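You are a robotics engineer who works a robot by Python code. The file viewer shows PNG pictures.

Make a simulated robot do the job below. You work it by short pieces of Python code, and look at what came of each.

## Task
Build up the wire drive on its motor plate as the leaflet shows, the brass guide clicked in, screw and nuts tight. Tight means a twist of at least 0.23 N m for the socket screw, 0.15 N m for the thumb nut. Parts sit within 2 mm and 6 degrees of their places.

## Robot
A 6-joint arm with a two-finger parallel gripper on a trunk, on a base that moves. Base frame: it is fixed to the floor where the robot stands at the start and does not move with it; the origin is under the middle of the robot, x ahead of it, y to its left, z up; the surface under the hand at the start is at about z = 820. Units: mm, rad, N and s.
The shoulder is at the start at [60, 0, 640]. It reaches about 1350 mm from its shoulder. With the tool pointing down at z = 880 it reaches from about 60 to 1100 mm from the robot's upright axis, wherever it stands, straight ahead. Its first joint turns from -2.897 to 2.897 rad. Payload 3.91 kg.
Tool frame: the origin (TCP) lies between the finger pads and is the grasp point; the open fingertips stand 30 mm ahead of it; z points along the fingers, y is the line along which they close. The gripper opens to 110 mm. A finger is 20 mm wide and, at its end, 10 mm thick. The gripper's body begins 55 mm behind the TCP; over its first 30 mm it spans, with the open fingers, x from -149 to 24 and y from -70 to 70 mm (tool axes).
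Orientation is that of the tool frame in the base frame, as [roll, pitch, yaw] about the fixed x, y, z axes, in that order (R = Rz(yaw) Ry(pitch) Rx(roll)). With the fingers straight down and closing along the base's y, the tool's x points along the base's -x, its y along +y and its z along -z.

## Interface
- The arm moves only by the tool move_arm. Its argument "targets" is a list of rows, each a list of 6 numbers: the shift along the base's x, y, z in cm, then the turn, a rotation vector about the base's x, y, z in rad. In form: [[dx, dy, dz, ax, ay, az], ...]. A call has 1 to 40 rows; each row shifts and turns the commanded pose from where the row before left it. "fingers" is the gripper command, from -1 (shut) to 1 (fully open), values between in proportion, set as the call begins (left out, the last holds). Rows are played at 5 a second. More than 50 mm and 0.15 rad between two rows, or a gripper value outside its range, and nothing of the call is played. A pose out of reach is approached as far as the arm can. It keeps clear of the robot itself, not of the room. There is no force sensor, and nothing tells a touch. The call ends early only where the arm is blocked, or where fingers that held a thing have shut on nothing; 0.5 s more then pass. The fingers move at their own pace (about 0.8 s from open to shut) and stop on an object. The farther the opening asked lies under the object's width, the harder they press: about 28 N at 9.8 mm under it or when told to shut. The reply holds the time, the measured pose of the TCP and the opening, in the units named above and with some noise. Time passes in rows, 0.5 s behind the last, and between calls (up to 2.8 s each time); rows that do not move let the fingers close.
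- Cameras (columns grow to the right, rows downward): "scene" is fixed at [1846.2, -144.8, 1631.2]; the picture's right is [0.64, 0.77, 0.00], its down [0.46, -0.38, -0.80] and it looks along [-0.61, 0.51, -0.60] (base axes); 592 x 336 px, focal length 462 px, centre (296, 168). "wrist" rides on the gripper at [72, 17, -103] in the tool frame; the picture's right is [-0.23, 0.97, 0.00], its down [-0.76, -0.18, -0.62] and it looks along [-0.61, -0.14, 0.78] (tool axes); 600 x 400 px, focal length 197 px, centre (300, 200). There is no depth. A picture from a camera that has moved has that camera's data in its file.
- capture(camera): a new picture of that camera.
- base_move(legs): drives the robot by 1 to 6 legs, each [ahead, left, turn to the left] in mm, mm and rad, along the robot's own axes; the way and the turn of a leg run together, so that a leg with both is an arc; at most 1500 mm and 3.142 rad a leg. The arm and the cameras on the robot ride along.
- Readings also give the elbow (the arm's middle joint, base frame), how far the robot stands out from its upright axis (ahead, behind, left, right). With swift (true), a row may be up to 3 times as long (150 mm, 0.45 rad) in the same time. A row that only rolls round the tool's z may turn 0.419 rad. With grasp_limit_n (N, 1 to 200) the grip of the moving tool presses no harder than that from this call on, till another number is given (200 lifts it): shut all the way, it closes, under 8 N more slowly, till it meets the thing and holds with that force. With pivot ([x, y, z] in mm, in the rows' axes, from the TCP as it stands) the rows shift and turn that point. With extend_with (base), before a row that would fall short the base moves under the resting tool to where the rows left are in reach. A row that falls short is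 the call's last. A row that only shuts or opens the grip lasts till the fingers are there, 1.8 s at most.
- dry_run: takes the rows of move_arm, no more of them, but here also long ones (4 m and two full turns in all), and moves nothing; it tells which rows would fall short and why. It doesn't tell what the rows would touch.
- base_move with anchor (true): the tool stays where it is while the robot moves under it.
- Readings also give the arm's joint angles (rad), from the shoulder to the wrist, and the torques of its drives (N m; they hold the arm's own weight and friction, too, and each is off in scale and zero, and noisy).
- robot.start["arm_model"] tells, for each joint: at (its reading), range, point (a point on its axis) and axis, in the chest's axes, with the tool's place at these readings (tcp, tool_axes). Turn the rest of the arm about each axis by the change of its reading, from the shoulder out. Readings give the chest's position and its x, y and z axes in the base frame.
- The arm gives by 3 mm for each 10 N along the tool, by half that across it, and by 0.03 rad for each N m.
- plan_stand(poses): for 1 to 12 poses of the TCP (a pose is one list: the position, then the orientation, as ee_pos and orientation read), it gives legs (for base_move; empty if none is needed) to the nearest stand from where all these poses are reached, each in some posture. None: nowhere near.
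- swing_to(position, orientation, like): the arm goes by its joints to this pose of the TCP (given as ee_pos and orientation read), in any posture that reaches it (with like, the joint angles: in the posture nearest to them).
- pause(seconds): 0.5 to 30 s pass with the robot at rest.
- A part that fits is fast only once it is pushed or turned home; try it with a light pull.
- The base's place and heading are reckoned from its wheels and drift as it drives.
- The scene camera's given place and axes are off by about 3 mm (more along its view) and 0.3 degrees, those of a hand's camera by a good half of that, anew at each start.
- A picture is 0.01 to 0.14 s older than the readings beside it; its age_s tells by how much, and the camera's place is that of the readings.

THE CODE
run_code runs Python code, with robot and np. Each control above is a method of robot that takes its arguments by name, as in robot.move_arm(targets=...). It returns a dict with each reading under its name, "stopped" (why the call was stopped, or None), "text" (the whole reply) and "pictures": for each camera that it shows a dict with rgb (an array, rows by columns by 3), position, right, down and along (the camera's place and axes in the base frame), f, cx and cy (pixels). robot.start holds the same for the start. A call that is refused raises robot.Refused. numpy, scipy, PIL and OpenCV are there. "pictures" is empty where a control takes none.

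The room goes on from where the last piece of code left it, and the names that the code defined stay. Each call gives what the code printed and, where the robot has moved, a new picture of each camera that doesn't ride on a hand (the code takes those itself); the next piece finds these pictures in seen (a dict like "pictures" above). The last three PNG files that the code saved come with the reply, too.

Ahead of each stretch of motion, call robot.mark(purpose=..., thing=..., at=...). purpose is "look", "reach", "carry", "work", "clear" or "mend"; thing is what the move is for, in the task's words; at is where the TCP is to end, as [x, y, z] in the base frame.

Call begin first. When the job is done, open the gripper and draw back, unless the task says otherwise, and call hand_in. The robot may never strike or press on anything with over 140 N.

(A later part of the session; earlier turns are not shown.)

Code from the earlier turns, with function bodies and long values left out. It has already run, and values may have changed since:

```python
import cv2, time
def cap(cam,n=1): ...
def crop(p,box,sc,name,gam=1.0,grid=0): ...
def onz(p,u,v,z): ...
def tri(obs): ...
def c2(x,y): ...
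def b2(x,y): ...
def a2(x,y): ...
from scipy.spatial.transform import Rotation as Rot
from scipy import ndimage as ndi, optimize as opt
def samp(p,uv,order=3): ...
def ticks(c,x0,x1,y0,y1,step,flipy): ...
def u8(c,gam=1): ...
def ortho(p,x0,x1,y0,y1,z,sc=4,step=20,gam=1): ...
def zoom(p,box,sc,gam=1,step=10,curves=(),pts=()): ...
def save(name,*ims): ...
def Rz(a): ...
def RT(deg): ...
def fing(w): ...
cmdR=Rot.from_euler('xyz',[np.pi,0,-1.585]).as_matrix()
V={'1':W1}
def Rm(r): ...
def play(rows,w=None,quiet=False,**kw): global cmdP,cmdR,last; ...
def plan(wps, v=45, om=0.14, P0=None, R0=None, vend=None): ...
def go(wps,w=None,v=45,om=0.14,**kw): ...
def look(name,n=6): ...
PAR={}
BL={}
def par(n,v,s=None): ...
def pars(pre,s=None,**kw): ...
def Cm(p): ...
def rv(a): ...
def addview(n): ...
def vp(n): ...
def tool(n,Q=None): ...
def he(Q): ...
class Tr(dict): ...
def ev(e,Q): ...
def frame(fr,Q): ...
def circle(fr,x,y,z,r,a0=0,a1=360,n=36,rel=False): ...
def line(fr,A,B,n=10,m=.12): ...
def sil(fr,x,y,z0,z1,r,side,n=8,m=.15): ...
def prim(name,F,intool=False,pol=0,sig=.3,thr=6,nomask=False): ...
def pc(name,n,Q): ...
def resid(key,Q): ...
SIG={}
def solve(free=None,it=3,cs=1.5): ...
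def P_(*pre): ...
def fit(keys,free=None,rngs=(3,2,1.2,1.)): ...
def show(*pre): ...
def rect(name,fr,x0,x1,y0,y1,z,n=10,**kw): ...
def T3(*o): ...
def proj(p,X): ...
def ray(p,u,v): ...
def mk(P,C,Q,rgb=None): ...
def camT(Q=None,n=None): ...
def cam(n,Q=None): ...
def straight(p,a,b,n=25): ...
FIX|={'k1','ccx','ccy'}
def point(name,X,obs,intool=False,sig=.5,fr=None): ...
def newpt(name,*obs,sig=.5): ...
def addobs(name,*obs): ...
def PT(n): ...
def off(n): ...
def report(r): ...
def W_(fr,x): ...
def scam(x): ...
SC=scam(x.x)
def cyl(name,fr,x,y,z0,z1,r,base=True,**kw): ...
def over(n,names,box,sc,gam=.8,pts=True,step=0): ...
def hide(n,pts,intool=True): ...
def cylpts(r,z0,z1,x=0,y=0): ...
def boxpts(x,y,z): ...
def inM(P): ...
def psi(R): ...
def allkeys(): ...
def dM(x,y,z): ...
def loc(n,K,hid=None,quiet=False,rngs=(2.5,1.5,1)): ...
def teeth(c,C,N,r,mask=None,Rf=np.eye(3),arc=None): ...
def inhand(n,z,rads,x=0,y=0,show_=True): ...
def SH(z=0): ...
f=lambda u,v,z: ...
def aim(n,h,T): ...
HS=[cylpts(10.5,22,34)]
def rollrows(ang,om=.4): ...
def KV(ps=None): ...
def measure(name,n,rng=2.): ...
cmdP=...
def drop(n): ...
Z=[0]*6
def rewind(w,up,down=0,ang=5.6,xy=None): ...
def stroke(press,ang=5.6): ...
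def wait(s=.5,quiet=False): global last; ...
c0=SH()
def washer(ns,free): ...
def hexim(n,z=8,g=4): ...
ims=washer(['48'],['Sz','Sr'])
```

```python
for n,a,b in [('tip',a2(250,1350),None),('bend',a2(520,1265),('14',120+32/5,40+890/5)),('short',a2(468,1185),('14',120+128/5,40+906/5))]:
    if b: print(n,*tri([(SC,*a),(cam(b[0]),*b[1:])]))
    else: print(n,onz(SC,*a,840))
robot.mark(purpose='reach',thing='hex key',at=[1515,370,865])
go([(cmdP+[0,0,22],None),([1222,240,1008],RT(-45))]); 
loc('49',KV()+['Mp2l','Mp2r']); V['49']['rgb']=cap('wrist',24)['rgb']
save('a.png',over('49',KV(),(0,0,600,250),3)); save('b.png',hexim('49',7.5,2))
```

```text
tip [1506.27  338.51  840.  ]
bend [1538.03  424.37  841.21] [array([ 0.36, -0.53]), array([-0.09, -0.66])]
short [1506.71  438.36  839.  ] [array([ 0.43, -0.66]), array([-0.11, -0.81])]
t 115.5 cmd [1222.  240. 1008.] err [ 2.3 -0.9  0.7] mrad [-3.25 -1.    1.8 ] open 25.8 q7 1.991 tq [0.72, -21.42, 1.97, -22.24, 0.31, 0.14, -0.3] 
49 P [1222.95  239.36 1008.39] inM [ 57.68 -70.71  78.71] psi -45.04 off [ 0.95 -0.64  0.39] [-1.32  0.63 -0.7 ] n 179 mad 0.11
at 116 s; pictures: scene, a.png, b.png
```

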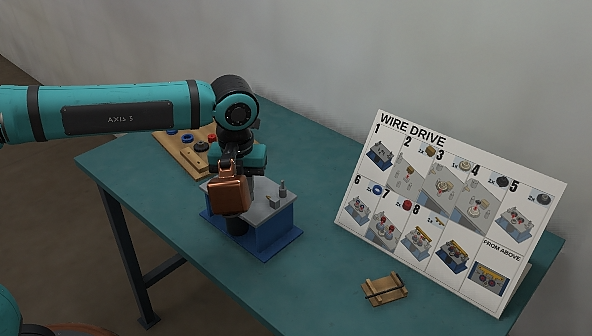

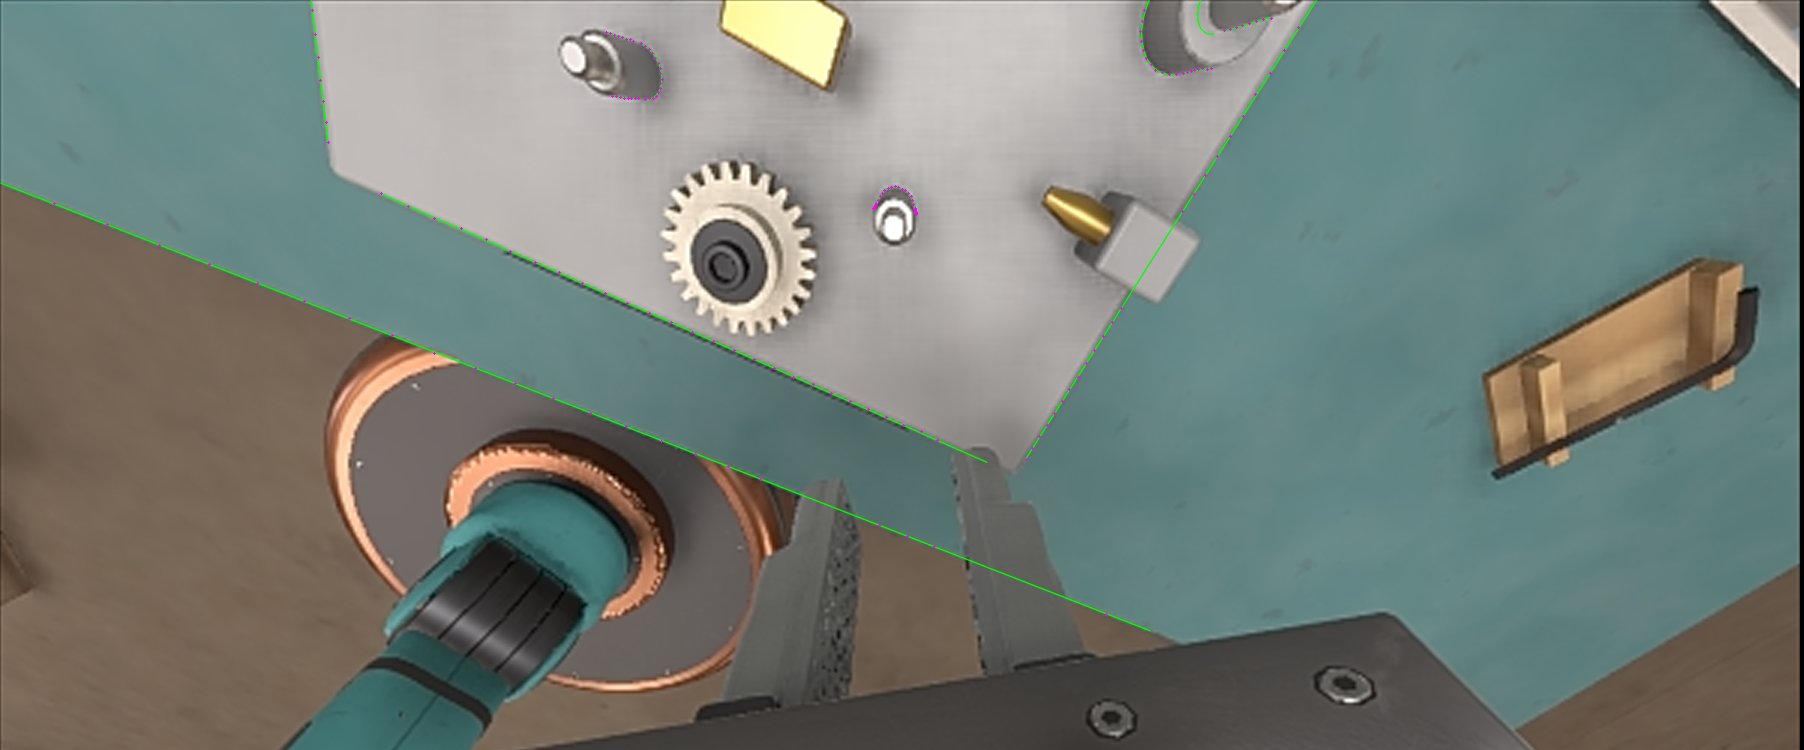

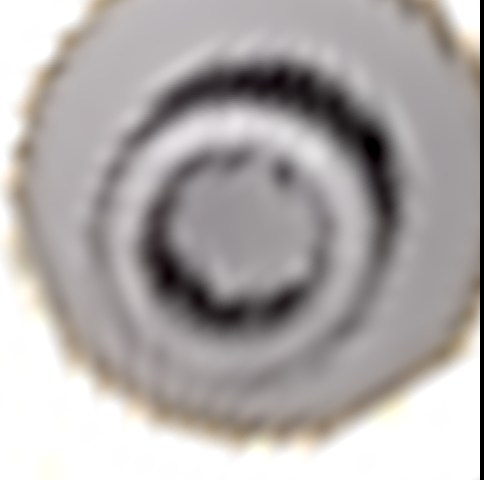

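```python
def hexfit(n,C,th0s=range(0,60,10),af0=5.2,dep0=3.5,fixed=False,img=False):
    c=cam(n); u0=np.round(proj(c,C)).astype(int); H=11; ss=5
    xs=u0[0]-H+(np.arange(2*H*ss)+.5)/ss; ys=u0[1]-H+(np.arange(2*H*ss)+.5)/ss; U,W=np.meshgrid(xs,ys)
    d=c['along']+c['right']*((U-300)/c['f'])[...,None]+c['down']*((W-200)/c['f'])[...,None]; s=d[...,:2]/-d[...,2:]
    X=c['position'][:2]+s*(c['position'][2]-C[2])-C[:2]
    I=c['rgb'][u0[1]-H:u0[1]+H,u0[0]-H:u0[0]+H].mean(2); Xp=X.reshape(2*H,ss,2*H,ss,2).mean((1,3)); m=np.linalg.norm(Xp,axis=2)<4.3
    sg=lambda x:np.clip(.5+x/.14,0,1)
    def res(p,ret=False):
        th,x,y,af,dep,sh=p; a=np.radians(th+30+60*np.arange(6)); N=np.stack([np.cos(a),np.sin(a)])
        q=(X-[x,y])@N; sn=s@N; ins=sg(af/2-q.max(2)); fl=np.minimum(ins,sg(af/2-(q+dep*sn).max(2)))
        k=np.where(sn>1e-6,(af/2-q)/np.maximum(sn,1e-6),1e9).argmin(2); wl=ins-fl
        L=[fl,wl,wl*np.cos(a[k]),wl*np.sin(a[k]),1-ins,(1-ins)*X[...,0]/4,(1-ins)*X[...,1]/4,(1-ins)*X[...,0]*X[...,1]/8,(1-ins)*(X[...,0]**2-X[...,1]**2)/16,sg(np.linalg.norm(X-[x,y],axis=2)-4.7)]
        B=np.array([l.reshape(2*H,ss,2*H,ss).mean((1,3)) for l in L]); B=B+sh*(B-ndi.gaussian_filter(B,(0,1,1)))
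        A=B[:,m].T; co=np.linalg.solve(A.T@A+np.diag([0,.01,.5,.5,0,0,0,.1,.1,.01])+1e-6*np.eye(len(L)),A.T@I[m])
        if ret: return np.hstack([I*m,np.tensordot(co,B,1)*m])
        return np.r_[(A@co-I[m])/I[m].std()*4,x/.4,y/.4,(af-af0)/(.05 if fixed else .3),(dep-dep0)/(.1 if fixed else 1),(sh-.3)/.4]
    out=sorted([(round(o.cost,1),round(o.x[0]%60,1),o.x) for o in [opt.least_squares(res,[t,0,0,af0,dep0,.3],x_scale=[5,.2,.2,.2,1,.3],diff_step=None) for t in th0s]],key=lambda t:t[0])
    print(n,'best',out[0][2],[(float(a),float(b)) for a,b,_ in out])
    im=res(out[0][2],True); return cv2.resize(u8(np.dstack([im/im.max()*255]*3)),None,fx=9,fy=9,interpolation=0)
ims=[hexfit(n,c0+[0,0,z]) for n,z in (('39',8.2),('40',8.2),('42',8),('45',7.6),('48',7.5),('49',7.5))]
for n in ('3','4','5','18','19'): hexfit(n,PT('S_')+[0,0,6.7])
save('a.png',np.vstack(ims[:3]),np.vstack(ims[3:]))
```

```text
39 best [32.08  0.07 -0.01  5.74  3.94  0.28] [(102.6, 32.1), (102.8, 30.9), (103.0, 30.4), (103.4, 29.5), (103.5, 32.5), (126.7, 51.8)]
40 best [31.87 -0.19 -0.24  5.19  4.74  0.67] [(83.2, 31.9), (83.7, 31.8), (83.7, 31.8), (83.7, 31.8), (83.8, 31.8), (83.8, 31.6)]
42 best [-0.83 -0.11 -0.03  5.36  3.35  0.38] [(38.9, 59.2), (38.9, 59.1), (38.9, 59.3), (38.9, 59.2), (38.9, 59.3), (38.9, 59.3)]
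45 best [21.43 -0.15 -0.15  5.37  3.45 -0.25] [(62.9, 21.4), (62.9, 22.1), (62.9, 21.4), (62.9, 22.1), (62.9, 21.4), (62.9, 22.0)]
48 best [20.28  0.07 -0.01  5.21  3.46 -0.04] [(84.0, 20.3), (84.1, 20.3), (84.1, 20.4), (84.2, 20.2), (102.3, 38.2), (105.1, 46.5)]
49 best [11.62 -0.05 -0.04  6.15  4.67  0.8 ] [(160.9, 11.6), (160.9, 11.7), (160.9, 11.7), (161.4, 11.6), (209.1, 43.0), (284.4, 47.8)]
3 best [44.13 -0.11 -0.02  6.06  4.27  2.13] [(386.3, 44.1), (415.8, 18.5), (421.7, 27.5), (450.4, 44.6), (451.6, 46.5), (482.7, 9.9)]
4 best [33.49  0.17 -0.4   5.37  6.32  2.27] [(646.3, 33.5), (647.3, 34.0), (647.5, 34.1), (647.8, 34.2), (750.0, 4.9), (751.7, 4.7)]
5 best [30.11  0.16 -0.3   5.44  6.72  2.2 ] [(634.1, 30.1), (634.1, 30.1), (634.1, 30.1), (634.1, 30.1), (634.1, 30.1), (802.5, 1.4)]
18 best [23.59  0.21 -0.11  5.45  3.3   0.63] [(24.5, 23.6), (24.5, 23.9), (24.5, 23.7), (24.6, 23.7), (24.6, 24.1), (24.6, 24.0)]
19 best [29.45  0.26  0.1   5.71  3.28 -0.31] [(98.2, 29.4), (109.6, 28.9), (110.5, 27.7), (114.1, 19.0), (114.6, 14.9), (114.7, 14.9)]
at 116 s; pictures: a.png
```

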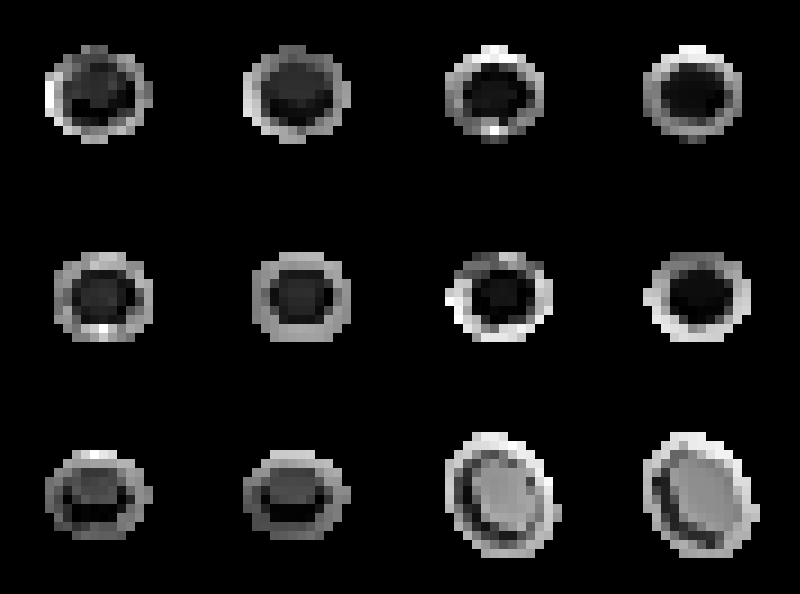

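```python
kt=tri([(SC,*a2(250,1350)),(cam('49'),1496/3,474/3)])[0]; kb=np.array([1538,424.4,840]); print(kt)
kd=(kb-kt)[:2]; ka=np.degrees(np.arctan2(kd[1],kd[0])); kd/=np.linalg.norm(kd); print(ka)
gp=kb[:2]-48*kd
rows=plan([([1400,300,1000],RT(-85)),([gp[0]-1,gp[1]+.5,915],RT(ka-180))]); 
def dry(rows): print(robot.dry_run(targets=(np.array(rows)*[.1,.1,.1,1,1,1]).tolist())['text'])
dry(rows); play(np.vstack([rows,Z]))
loc('50',P_('B_S'))
save('a.png',over('50',P_('B_S','Me'),(0,0,600,250),3)); save('b.png',ortho(cam('50'),1455,1565,325,455,840,9,10,.6))
```

```text
[1506.02  341.01  839.27]
69.02110389879344
every row is in reach
t 119.2 cmd [1519.81  380.08  915.  ] err [ 0.49 -1.98  1.1 ] mrad [3.37 0.41 0.36] open 25.8 q7 2.861 tq [0.4, -47.87, 1.48, -21.97, 0.12, 0.09, -0.4] 
50 P [1520.84  378.58  916.3 ] inM [370.69  30.   -13.39] psi -110.99 off [ 1.02 -1.5   1.3 ] [ 0.97  0.31 -0.22] n 1 mad 0.00
at 119 s; pictures: scene, a.png, b.png
```

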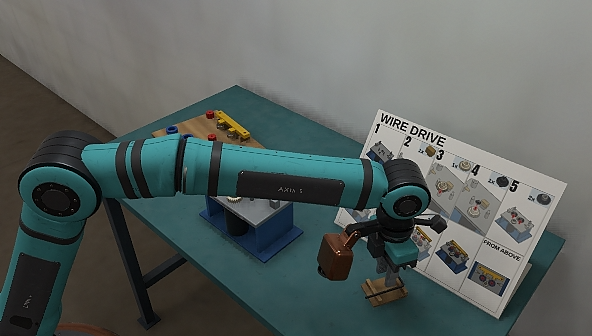

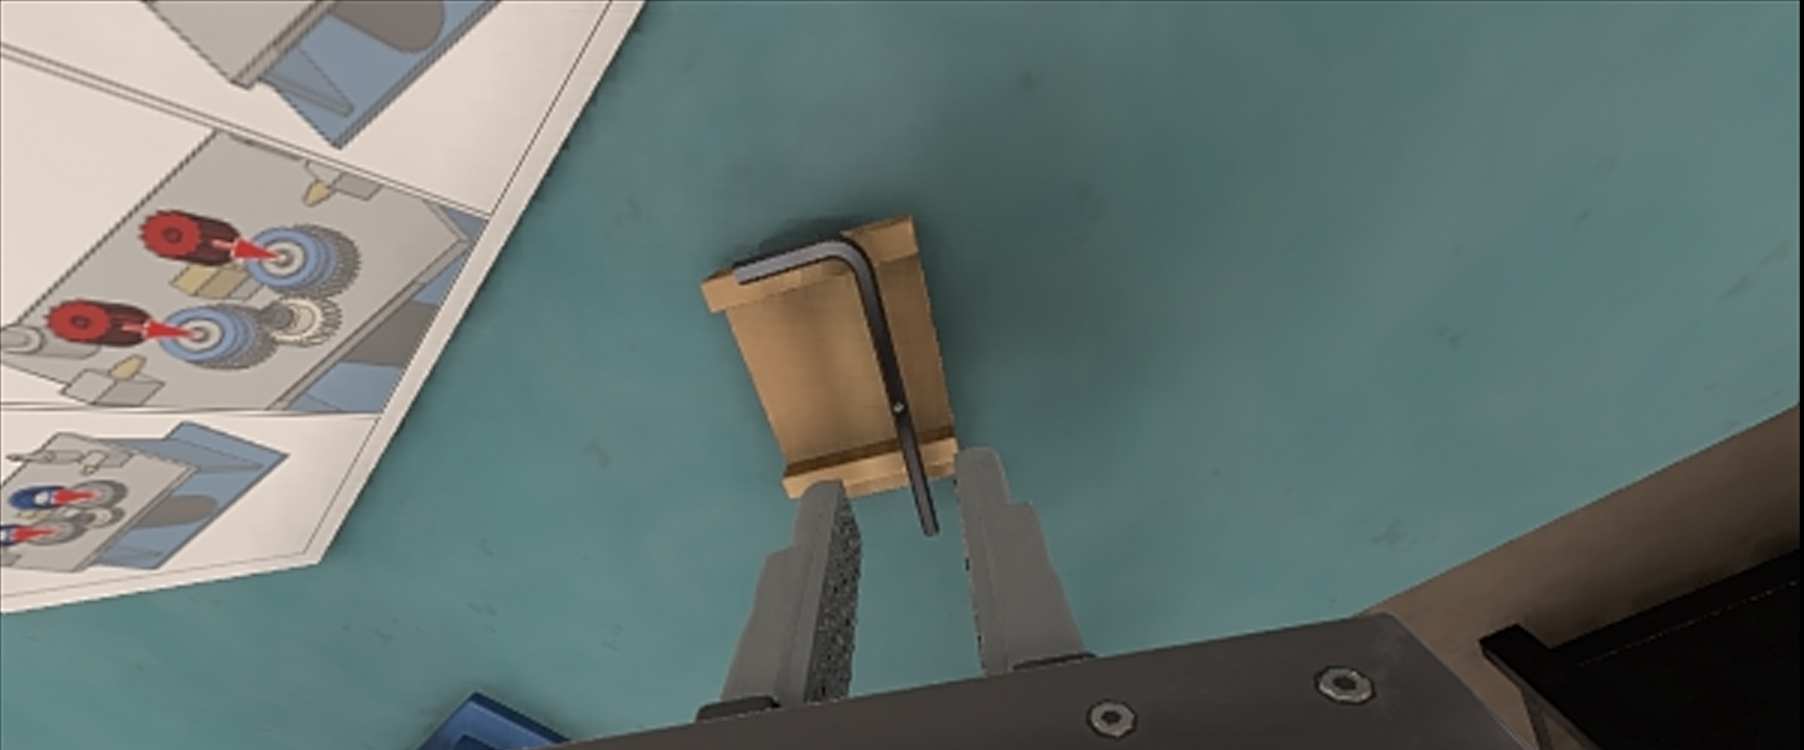

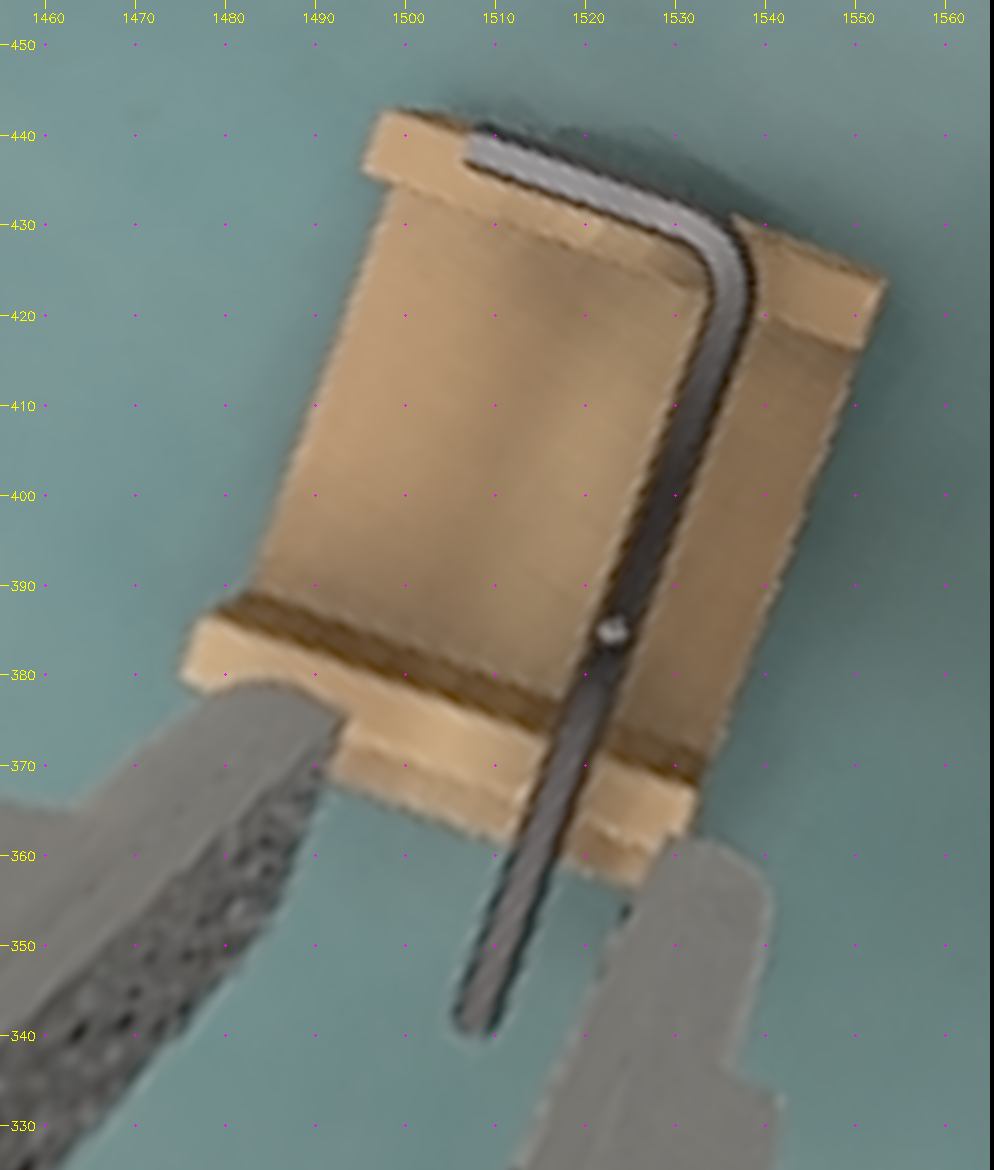

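```python
AM=robot.start['arm_model']; CP=np.array(last['chest position']); CA=np.array(last['chest axes']).T
def fk(q):
    P=np.array(AM['tcp']); R=np.array(AM['tool_axes']).T
    for i in range(6,-1,-1):
        if i==2: continue
        Ri=rv(np.array(AM['axis'][i])*(q[i]-AM['at'][i])); o=np.array(AM['point'][i]); P=o+Ri@(P-o); R=Ri@R
    return CP+CA@P, CA@R
def ik(P,R,q0):
    def f(x):
        p,r=fk(np.insert(x,2,0)); return np.r_[(p-P)/200,Rot.from_matrix(r@R.T).as_rotvec()]
    return np.insert(opt.least_squares(f,np.delete(q0,2),method='lm').x,2,0)
print(fk(last['joint angles'])[0],last['joint angles'])
def az(a): return np.array([np.cos(np.radians(a)),np.sin(np.radians(a)),0])
def TinK(t=30,flip=False):
    z=np.array([0,np.sin(np.radians(t)),-np.cos(np.radians(t))]); x=np.array([-1. if flip else 1.,0,0]); return np.stack([x,np.cross(z,x),z],1)
def Kuse(phi): return np.stack([az(phi+90),[0,0,-1],-az(phi)],1)
for flip in (False,True):
    T=TinK(30,flip); pk=np.array([-47,0,0])-24*T[:,2]
    q=np.array(last['joint angles']); q[6]-=np.pi*flip
    q=ik(np.array([1538,428,840])+Rz(np.radians(70.5))@pk,Rz(np.radians(70.5))@T,q); print('flip',flip,'pick',q)
    for phi in range(-74,130,15):
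        if phi==-74: q=np.array([.1,-.2,0,1.9,1.,1.4,2.5-np.pi*flip])
        q=ik(c0+[0,0,38]+Kuse(phi)@pk,Kuse(phi)@T,q); print(phi,q)
save('a.png',zoom(cam('50'),(225,60,335,190),9,.6),zoom(cam('49'),(485,80,595,170),8,.6))
```

```text
[1521.89  374.99  917.78] [0.634, 0.377, 0.0, 1.367, 0.002, 1.396, 2.861]
flip False pick [0.76 0.48 0.   1.36 0.47 1.54 2.64]
-74 [ 0.03  0.21  0.    1.64 -0.37  2.28  4.31]
-59 [-0.04  0.15  0.    1.71 -0.55  2.18  4.1 ]
-44 [-0.09  0.09  0.    1.79 -0.71  2.05  3.92]
-29 [-0.13  0.01  0.    1.88 -0.84  1.9   3.76]
-14 [-0.16 -0.07  0.    1.97 -0.95  1.72  3.62]
1 [-0.16 -0.16  0.    2.06 -1.04  1.52  3.48]
16 [-0.13 -0.25  0.    2.13 -1.1   1.28  3.34]
31 [-0.06 -0.34  0.    2.2  -1.13  1.    3.17]
46 [ 0.05 -0.4   0.    2.24 -1.08  0.69  2.93]
61 [ 0.2  -0.42  0.    2.25 -0.75  0.37  2.43]
76 [ 0.36 -0.41  0.    2.24  0.4   0.28  1.12]
91 [ 0.48 -0.36  0.    2.21  1.01  0.53  0.36]
106 [ 0.56 -0.28  0.    2.15  1.13  0.81  0.07]
121 [ 0.6  -0.19  0.    2.08  1.14  1.06 -0.09]
flip True pick [ 0.76  0.48  0.    1.36  0.47  1.54 -0.5 ]
-74 [ 0.03  0.21  0.    1.64 -0.37  2.28  1.16]
-59 [-0.04  0.15  0.    1.71 -0.55  2.18  0.95]
-44 [-0.09  0.09  0.    1.79 -0.71  2.05  0.78]
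-29 [-0.13  0.01  0.    1.88 -0.84  1.9   0.62]
-14 [-0.16 -0.07  0.    1.97 -0.95  1.72  0.48]
1 [-0.16 -0.16  0.    2.06 -1.04  1.52  0.34]
16 [-0.13 -0.25  0.    2.13 -1.1   1.28  0.2 ]
31 [-0.06 -0.34  0.    2.2  -1.13  1.    0.02]
46 [ 0.05 -0.4   0.    2.24 -1.08  0.69 -0.22]
61 [ 0.2  -0.42  0.    2.25 -0.75  0.37 -0.71]
76 [ 0.36 -0.41  0.    2.24  0.4   0.28 -2.02]
91 [ 0.48 -0.36  0.    2.21  1.01  0.53 -2.79]
106 [ 0.56 -0.28  0.    2.15  1.13  0.81 -3.07]
121 [ 0.6  -0.19  0.    2.08  1.14  1.06 -3.24]
at 119 s; pictures: a.png
```

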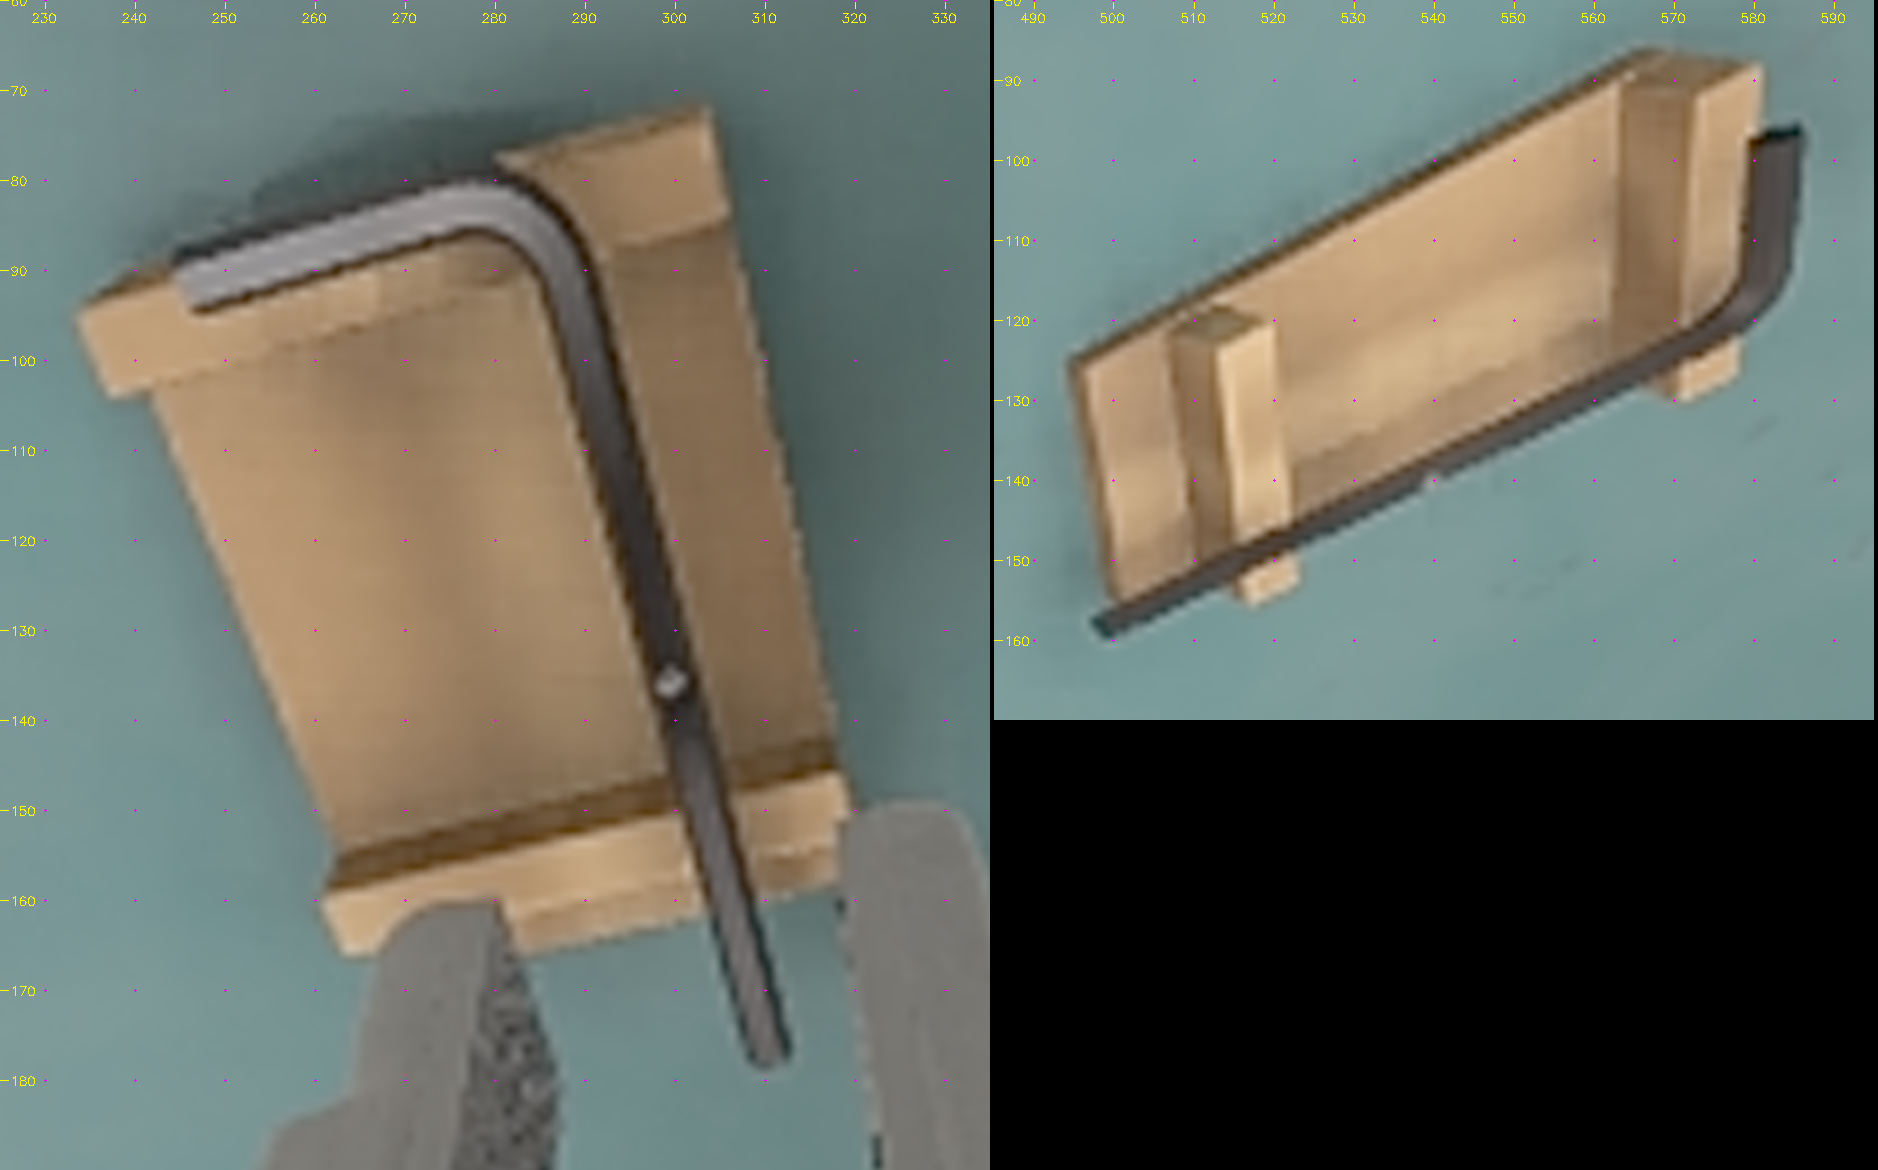

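```python
A=lambda x,y:('50',225+x/9,60+y/9); B=lambda x,y:('49',485+(x-994)/8,80+y/8)
r1=T3(A(76,316),B(1763,66)); r2=T3(A(112,400),B(1697,100)); r3=T3(A(322,900),B(1277,325)); r4=T3(A(345,957),B(1217,348)); r5=T3(A(731,213),B(1680,403)); r6=T3(A(843,770),B(1300,585))
b1=T3(A(335,856),B(1225,306)); b2_=T3(A(708,103),B(1690,370)) if 0 else None
ks=T3(A(182,280),B(1778,135)); kl=T3(A(768,1062),B(1102,628))
_frame=frame
def frame(fr,Q):
    return fr(Q) if callable(fr) else _frame(fr,Q)
HV=np.array([[np.cos(a),np.sin(a)] for a in np.radians(np.arange(0,360,60))])
def hexsil(fr,leg,t0,t1,side,n=14):
    def F(Q,c,dt=0):
        O,R=frame(fr,Q); cc=R.T@(c['position']-O); e=cc[[1,2]] if leg==0 else cc[[0,2]]; Vv=HV*Q['k_r']; d=Vv-e
        v=Vv[np.argmax(side*(e[0]*d[:,1]-e[1]*d[:,0])/np.linalg.norm(d,axis=1))]; t=t0+(t1-t0)*(np.linspace(0,1,n)+dt)
        X=np.stack([t,v[0]+0*t,v[1]+0*t],1) if leg==0 else np.stack([v[0]+0*t,t,v[1]+0*t],1)
        return O+X@R.T
    return F
pars('k_',r=(2.89,.1),S=(33,2),L=(92,3))
def keyprims(pre,fr,t0=-88,**kw):
    for s,nm in ((1,'a'),(-1,'b')):
        prim(pre+'L'+nm,hexsil(fr,0,t0,-10,s,24),thr=8,**kw); prim(pre+'S'+nm,hexsil(fr,1,10,30,s),thr=8,**kw)
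pars('K_',x=1538,y=428.5,z=840,a=70.5); KFr=('K_x','K_y','K_z','K_a'); keyprims('K_',KFr)
prim('K_tip',line(KFr,(-1.4,'k_S',2.5),(1.4,'k_S',2.5),4),thr=8); prim('K_end',line(KFr,('-k_L',-1.4,2.5),('-k_L',1.4,2.5),4),thr=8)
KK=P_('K_L','K_S')
fit([(k,n) for k in KK for n in ('49','50')]+[('K_tip','50'),('K_end','50')],free=['K_x','K_y','K_z','K_a','k_r','k_S','k_L']+vp('49')+vp('50'),rngs=(3,2,1.2,1)); show('K_','k_')
O,R=frame(KFr,PAR); print([R.T@(x-O) for x in (r1,r2,r3,r4,r5,r6,b1)]); print(off('50'))
save('a.png',over('50',P_('K_'),(225,60,335,190),7,.6),over('49',KK,(485,80,595,170),7,.6))
```

```text
[1496.48  443.22  837.33] [[-0.63, -0.42], [-0.55, 0.48]]
[1494.01  436.26  837.15] [[-0.57, -0.38], [-0.49, 0.44]]
[1476.26  386.1   837.66] [[-0.38, -0.24], [-0.25, 0.34]]
[1473.11  379.07  836.63] [[-0.56, -0.36], [-0.35, 0.51]]
[1550.46  416.4   837.  ] [[-0.57, -0.46], [-0.37, 0.41]]
[1532.34  366.13  837.37] [[-0.15, -0.11], [-0.06, 0.12]]
[1476.36  386.3   827.17] [[-0.28, -0.18], [-0.19, 0.26]]
[1507.42  439.7   839.94] [[-0.38, -0.27], [-0.32, 0.28]]
[1507.03  341.64  840.39] [[-0.31, -0.23], [-0.11, 0.27]]
k_r=2.86(0.03)  k_S=33.14(0.24)  k_L=91.77(0.47)  K_x=1538.50(0.41)  K_y=428.44(0.23)  K_z=840.00(0.42)  K_a=70.12(0.11)
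[array([-0.4 , 44.55, -2.66]), array([-7.77, 44.51, -2.85]), array([-60.99,  44.13,  -2.34]), array([-68.67,  44.71,  -3.36]), array([ -7.25, -15.34,  -3.  ]), array([-60.69, -15.39,  -2.63]), array([-60.76,  44.11, -12.83])]
(array([ 0.74, -0.75,  1.26]), array([ 1.44,  0.47, -0.2 ]))
at 119 s; pictures: a.png
```

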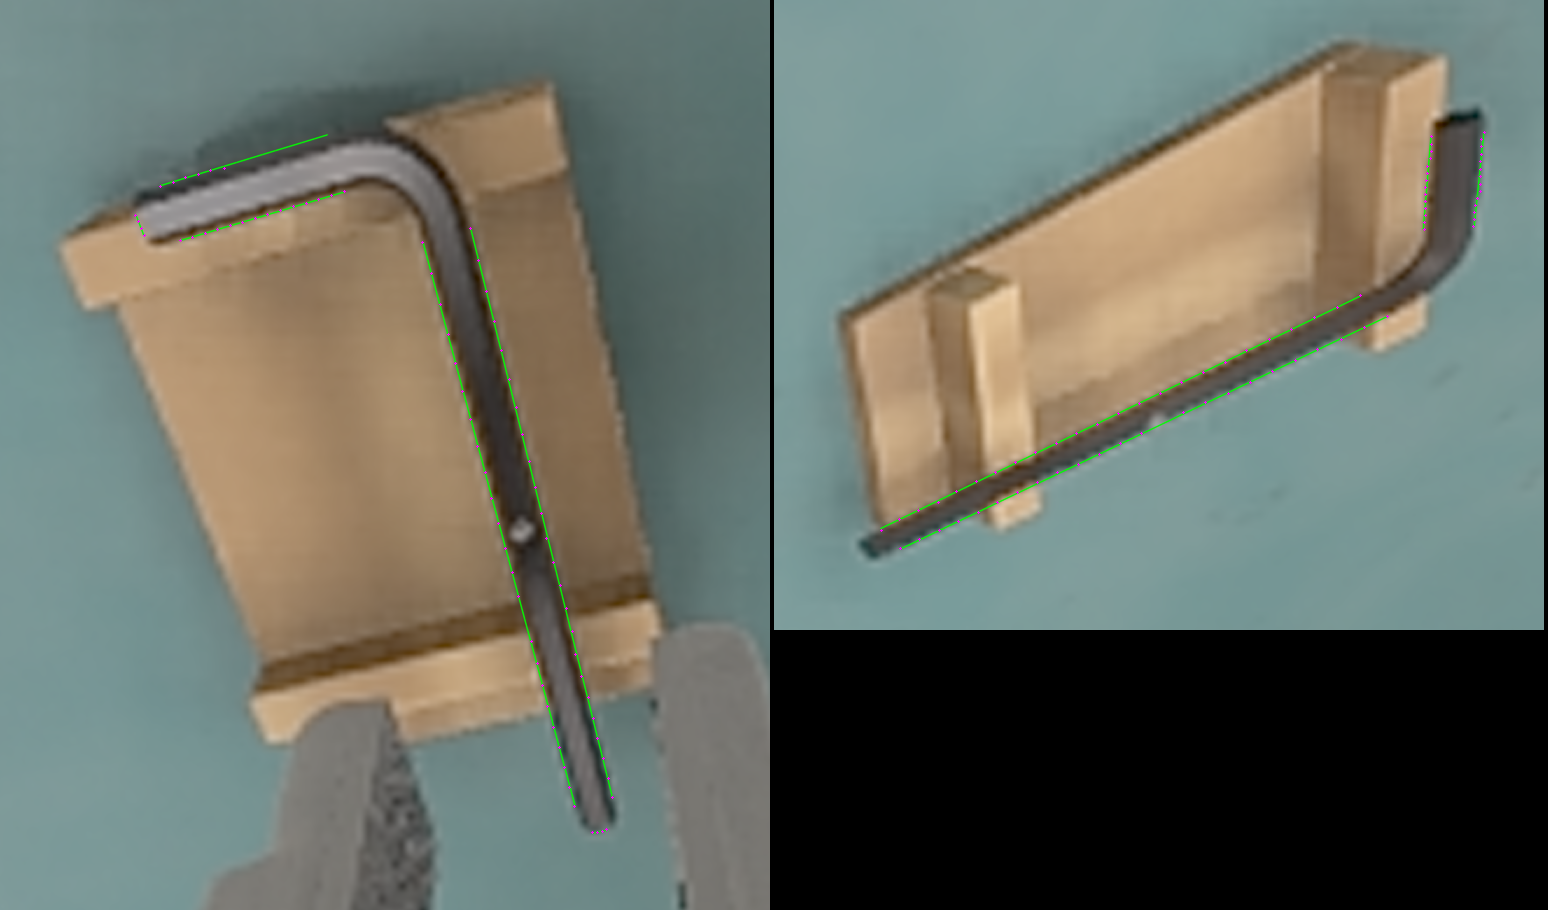

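```python
pars('E_',x=PAR['K_x'],y=PAR['K_y'],z=(PAR['K_z']-2.5,.3),a=PAR['K_a']); EF=('E_x','E_y','E_z','E_a'); pars('e_',a=-7.5,b=-60.8,c=44.3,d=-15.3,h=(10,.5)); FIX|={'E_x','E_y','E_z'}
prim('E_1',line(EF,('e_b',5,0),('e_b',44,0),14)); prim('E_2',line(EF,('e_b',5,'-e_h'),('e_b',44,'-e_h'),14))
prim('E_3',line(EF,(-58,'e_c','-e_h'),(-12,'e_c','-e_h'),14)); prim('E_4',line(EF,(-7.5,'e_c',0),(0,'e_c',0),4)); prim('E_5',line(EF,(-68,'e_c',0),(-61,'e_c',0),4))
fit([(k,'50') for k in P_('E_')],free=['E_a','e_b','e_c','e_h'],rngs=(1.5,1)); show('E_','e_')
TK=TinK(30); KO,KR=frame(KFr,PAR); KO0,KR0=KO.copy(),KR.copy(); Rg=KR@TK; G=KO+KR@[-45,0,0]
o=off('50')[0]
rows=plan([(G-42*Rg[:,2]-o,Rg)],v=25,om=.12); dry(rows); play(np.vstack([rows,Z]),w=10)
KK=P_('K_L','K_S','K_tip','E_')
loc('51',KK); solve(['K_x','K_y','K_z','K_a','k_r','k_S','k_L','E_a','e_b','e_c','e_h']+vp('49')+vp('50')+vp('51')); show('K_','k_','e_')
def keyintool(n):
    P,R=tool(n); O,Rk=frame(KFr,PAR); print('grip pt in tool',R.T@(O+Rk@[-45,0,0]-P),'rot err',Rot.from_matrix(R.T@Rk@TK).as_rotvec()*1e3); return R.T@(O-P),R.T@Rk
keyintool('51')
save('a.png',over('51',KK,(150,0,450,240),5,.6))
```

```text
E_x=1538.50(0.00)  E_y=428.44(0.00)  E_z=837.50(0.00)  E_a=70.38(0.20)  e_a=-7.50(0.00)  e_b=-60.38(0.13)  e_c=44.58(0.12)  e_d=-15.30(0.00)  e_h=11.24(0.25)
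every row is in reach
t 121.1 cmd [1542.21  379.73  875.11] err [ 1.29 -1.03  1.99] mrad [-6.15 -5.22 -3.81] open 9.8 q7 2.651 tq [1.26, -53.2, 2.34, -20.05, 0.85, 0.39, -0.34] 
51 P [1544.09  379.36  877.  ] inM [393.85  27.85 -52.69] psi -110.10 off [ 1.88 -0.38  1.89] [-3.35 -3.23 -3.9 ] n 77 mad 0.15
k_r=2.85(0.02)  k_S=32.98(0.19)  k_L=91.51(0.42)  K_x=1538.32(0.28)  K_y=428.29(0.19)  K_z=840.40(0.21)  K_a=70.08(0.10)  e_a=-7.50(0.00)  e_b=-60.70(0.30)  e_c=44.76(0.32)  e_d=-15.30(0.00)  e_h=11.62(0.17)
grip pt in tool [-0.61 -0.66 42.21] rot err [ 5.59  0.2  -3.43]
at 121 s; pictures: scene, a.png
```

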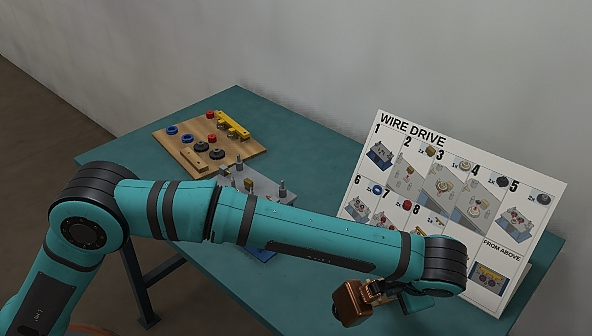

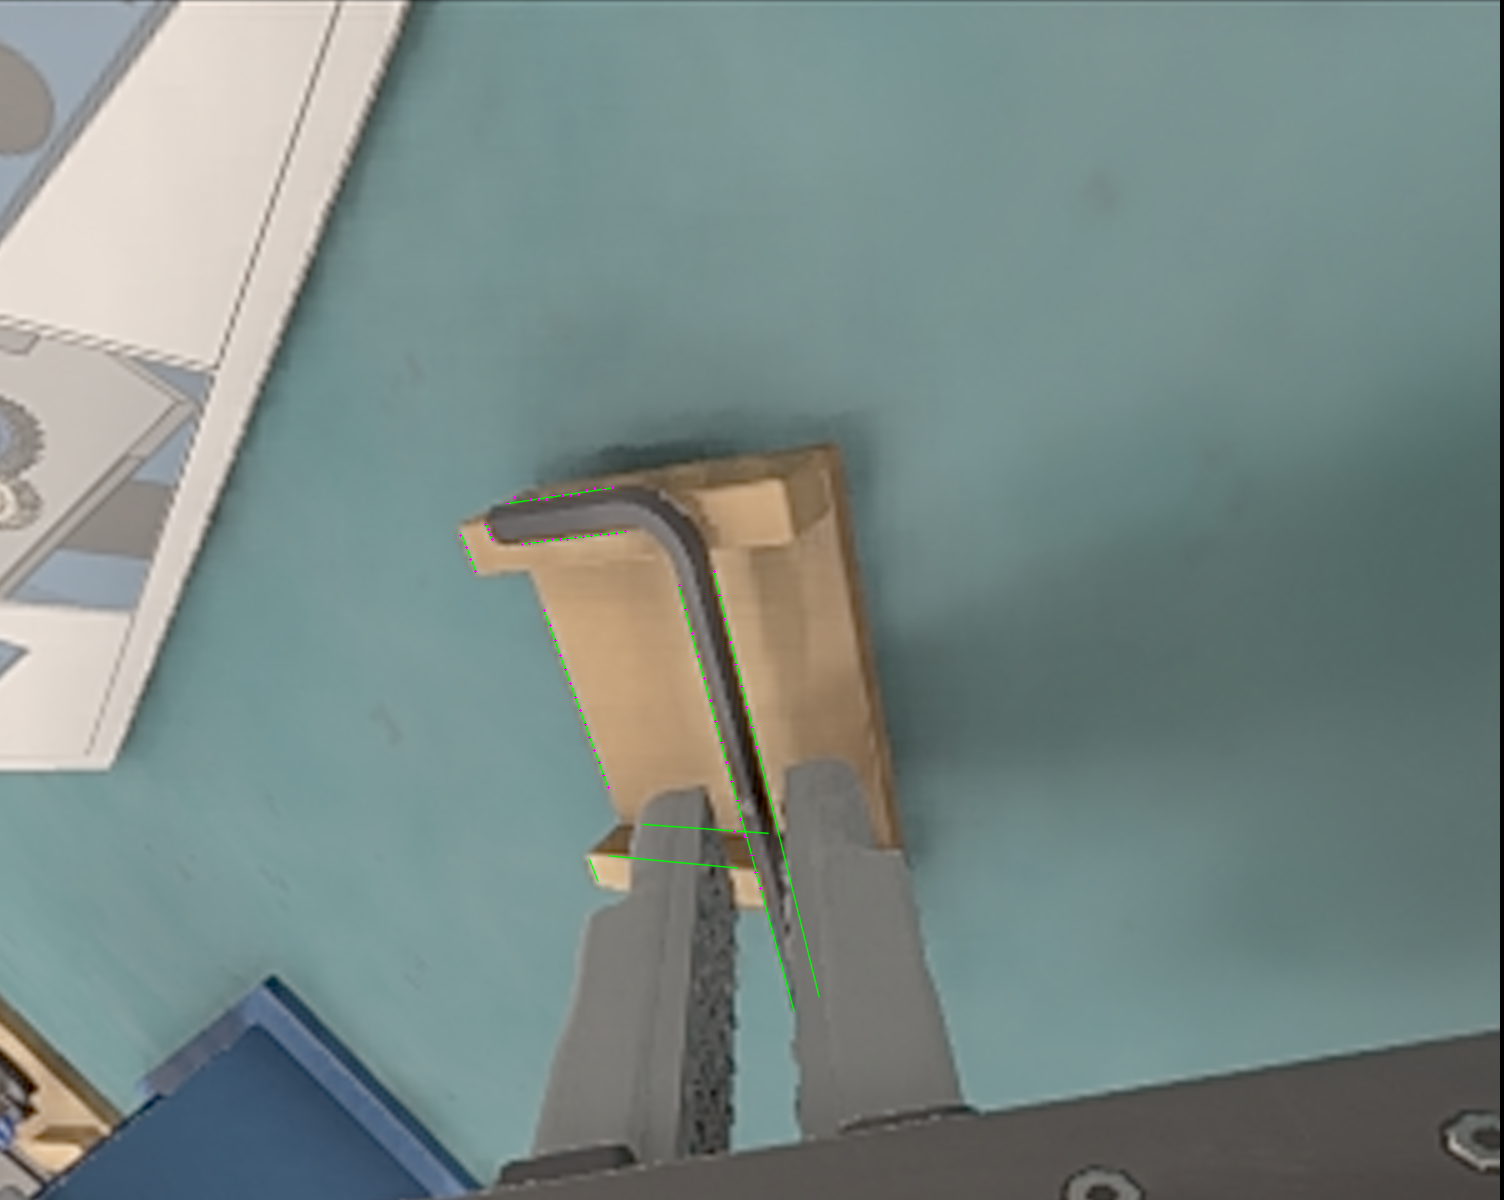

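```python
KO,KR=frame(KFr,PAR); KO0,KR0=KO.copy(),KR.copy(); G=KO+KR@[-45,0,0]
t1=aim('51',[0,0,37],G); t2=aim('51',[0,0,23],G)
play(np.vstack([plan([(t1,None),(t2,None)],v=7),Z]))
loc('52',KK); solve(['K_x','K_y','K_z','K_a','k_r','k_S','k_L','E_a','e_b','e_c','e_h']+vp('49')+vp('50')+vp('51')+vp('52')); show('K_','k_','e_')
kO,kR=keyintool('52'); KO0,KR0=frame(KFr,PAR)
play([Z,Z],w=0); look('53'); addview('53'); pickP,pickR=cmdP.copy(),cmdR.copy()
JN=['J%d'%i for i in range(6)]
def JF(Q):
    a=np.array([Q[k] for k in JN]); Rj=rv(a[3:]*1e-3); g=kO+kR@[-45,0,0]
    return g+a[:3]+Rj@(kO-g), Rj@kR
for k,s in zip(JN,(.5,.5,.5,30,20,10)): par(k,0,s)
keyprims('J_',JF,t0=-33,intool=True); prim('J_tip',line(JF,(-1.4,'k_S',2.5),(1.4,'k_S',2.5),4),thr=8,intool=True)
def keyfit(n,ks=None):
    for k in list(BL):
        if k[0].startswith('J_'): BL.pop(k)
    fit([(k,n) for k in ks or P_('J_')],free=JN,rngs=(2.5,1.5,1)); O,R=JF(PAR); tip=O+R@[0,PAR['k_S'],0]
    print(' key in hand',np.array([PAR[k] for k in JN]),'+-',np.array([SIG[k] for k in JN]),'tip',tip); return tip
keyfit('52'); keyfit('53')
save('a.png',over('52',KK,(220,30,350,200),6,.6),over('53',P_('J_'),(220,30,350,200),6,.6))
```

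```text
point inM [376.84  36.17 -85.09] to go (M) [-3.09  0.9  -4.2 ]
  point inM [383.01  33.01 -72.93] to go (M) [ -9.26   4.06 -16.36]
t 122.4 cmd [1532.51  382.6   858.75] err [ 1.29 -0.3   1.55] mrad [-6.15 -5.22 -3.81] open 9.8 q7 2.648 tq [0.17, -53.96, 2.11, -21.01, 0.61, 0.35, -0.22] 
52 P [1533.63  382.2   860.29] inM [383.83  31.99 -69.39] psi -110.13 off [ 1.11 -0.39  1.55] [-4.47 -5.15 -4.41] n 69 mad 0.12
k_r=2.84(0.02)  k_S=32.99(0.16)  k_L=91.53(0.41)  K_x=1538.31(0.24)  K_y=428.26(0.17)  K_z=840.37(0.18)  K_a=70.07(0.09)  e_a=-7.50(0.00)  e_b=-60.76(0.28)  e_c=44.80(0.29)  e_d=-15.30(0.00)  e_h=11.75(0.14)
grip pt in tool [-0.07  0.02 22.86] rot err [ 6.53  0.31 -4.11]
t 123.1 cmd [1532.51  382.6   858.75] err [ 1.49 -0.2   1.75] mrad [-8.03 -4.53 -3.8 ] open 4.3 q7 2.648 tq [1.22, -53.09, 1.52, -20.12, 0.88, 0.42, -0.29] 
53 cam in cmd tool [  71.89   16.85 -105.52] [-481.01 -599.55 1730.93] | in read tool [  71.33   16.73 -103.39] [-474.59 -600.97 1722.83]
 key in hand [-0.05 -0.09  0.09  5.36 -4.56  2.76] +- [0.11 0.13 0.46 8.38 9.68 4.46] tip [ 44.77 -28.9   39.29]
 key in hand [ 0.02  0.22  0.07  5.21 -4.12  5.12] +- [0.12 0.15 0.46 8.76 9.85 4.92] tip [ 44.91 -28.47  39.26]
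at 123 s; pictures: scene, a.png
```

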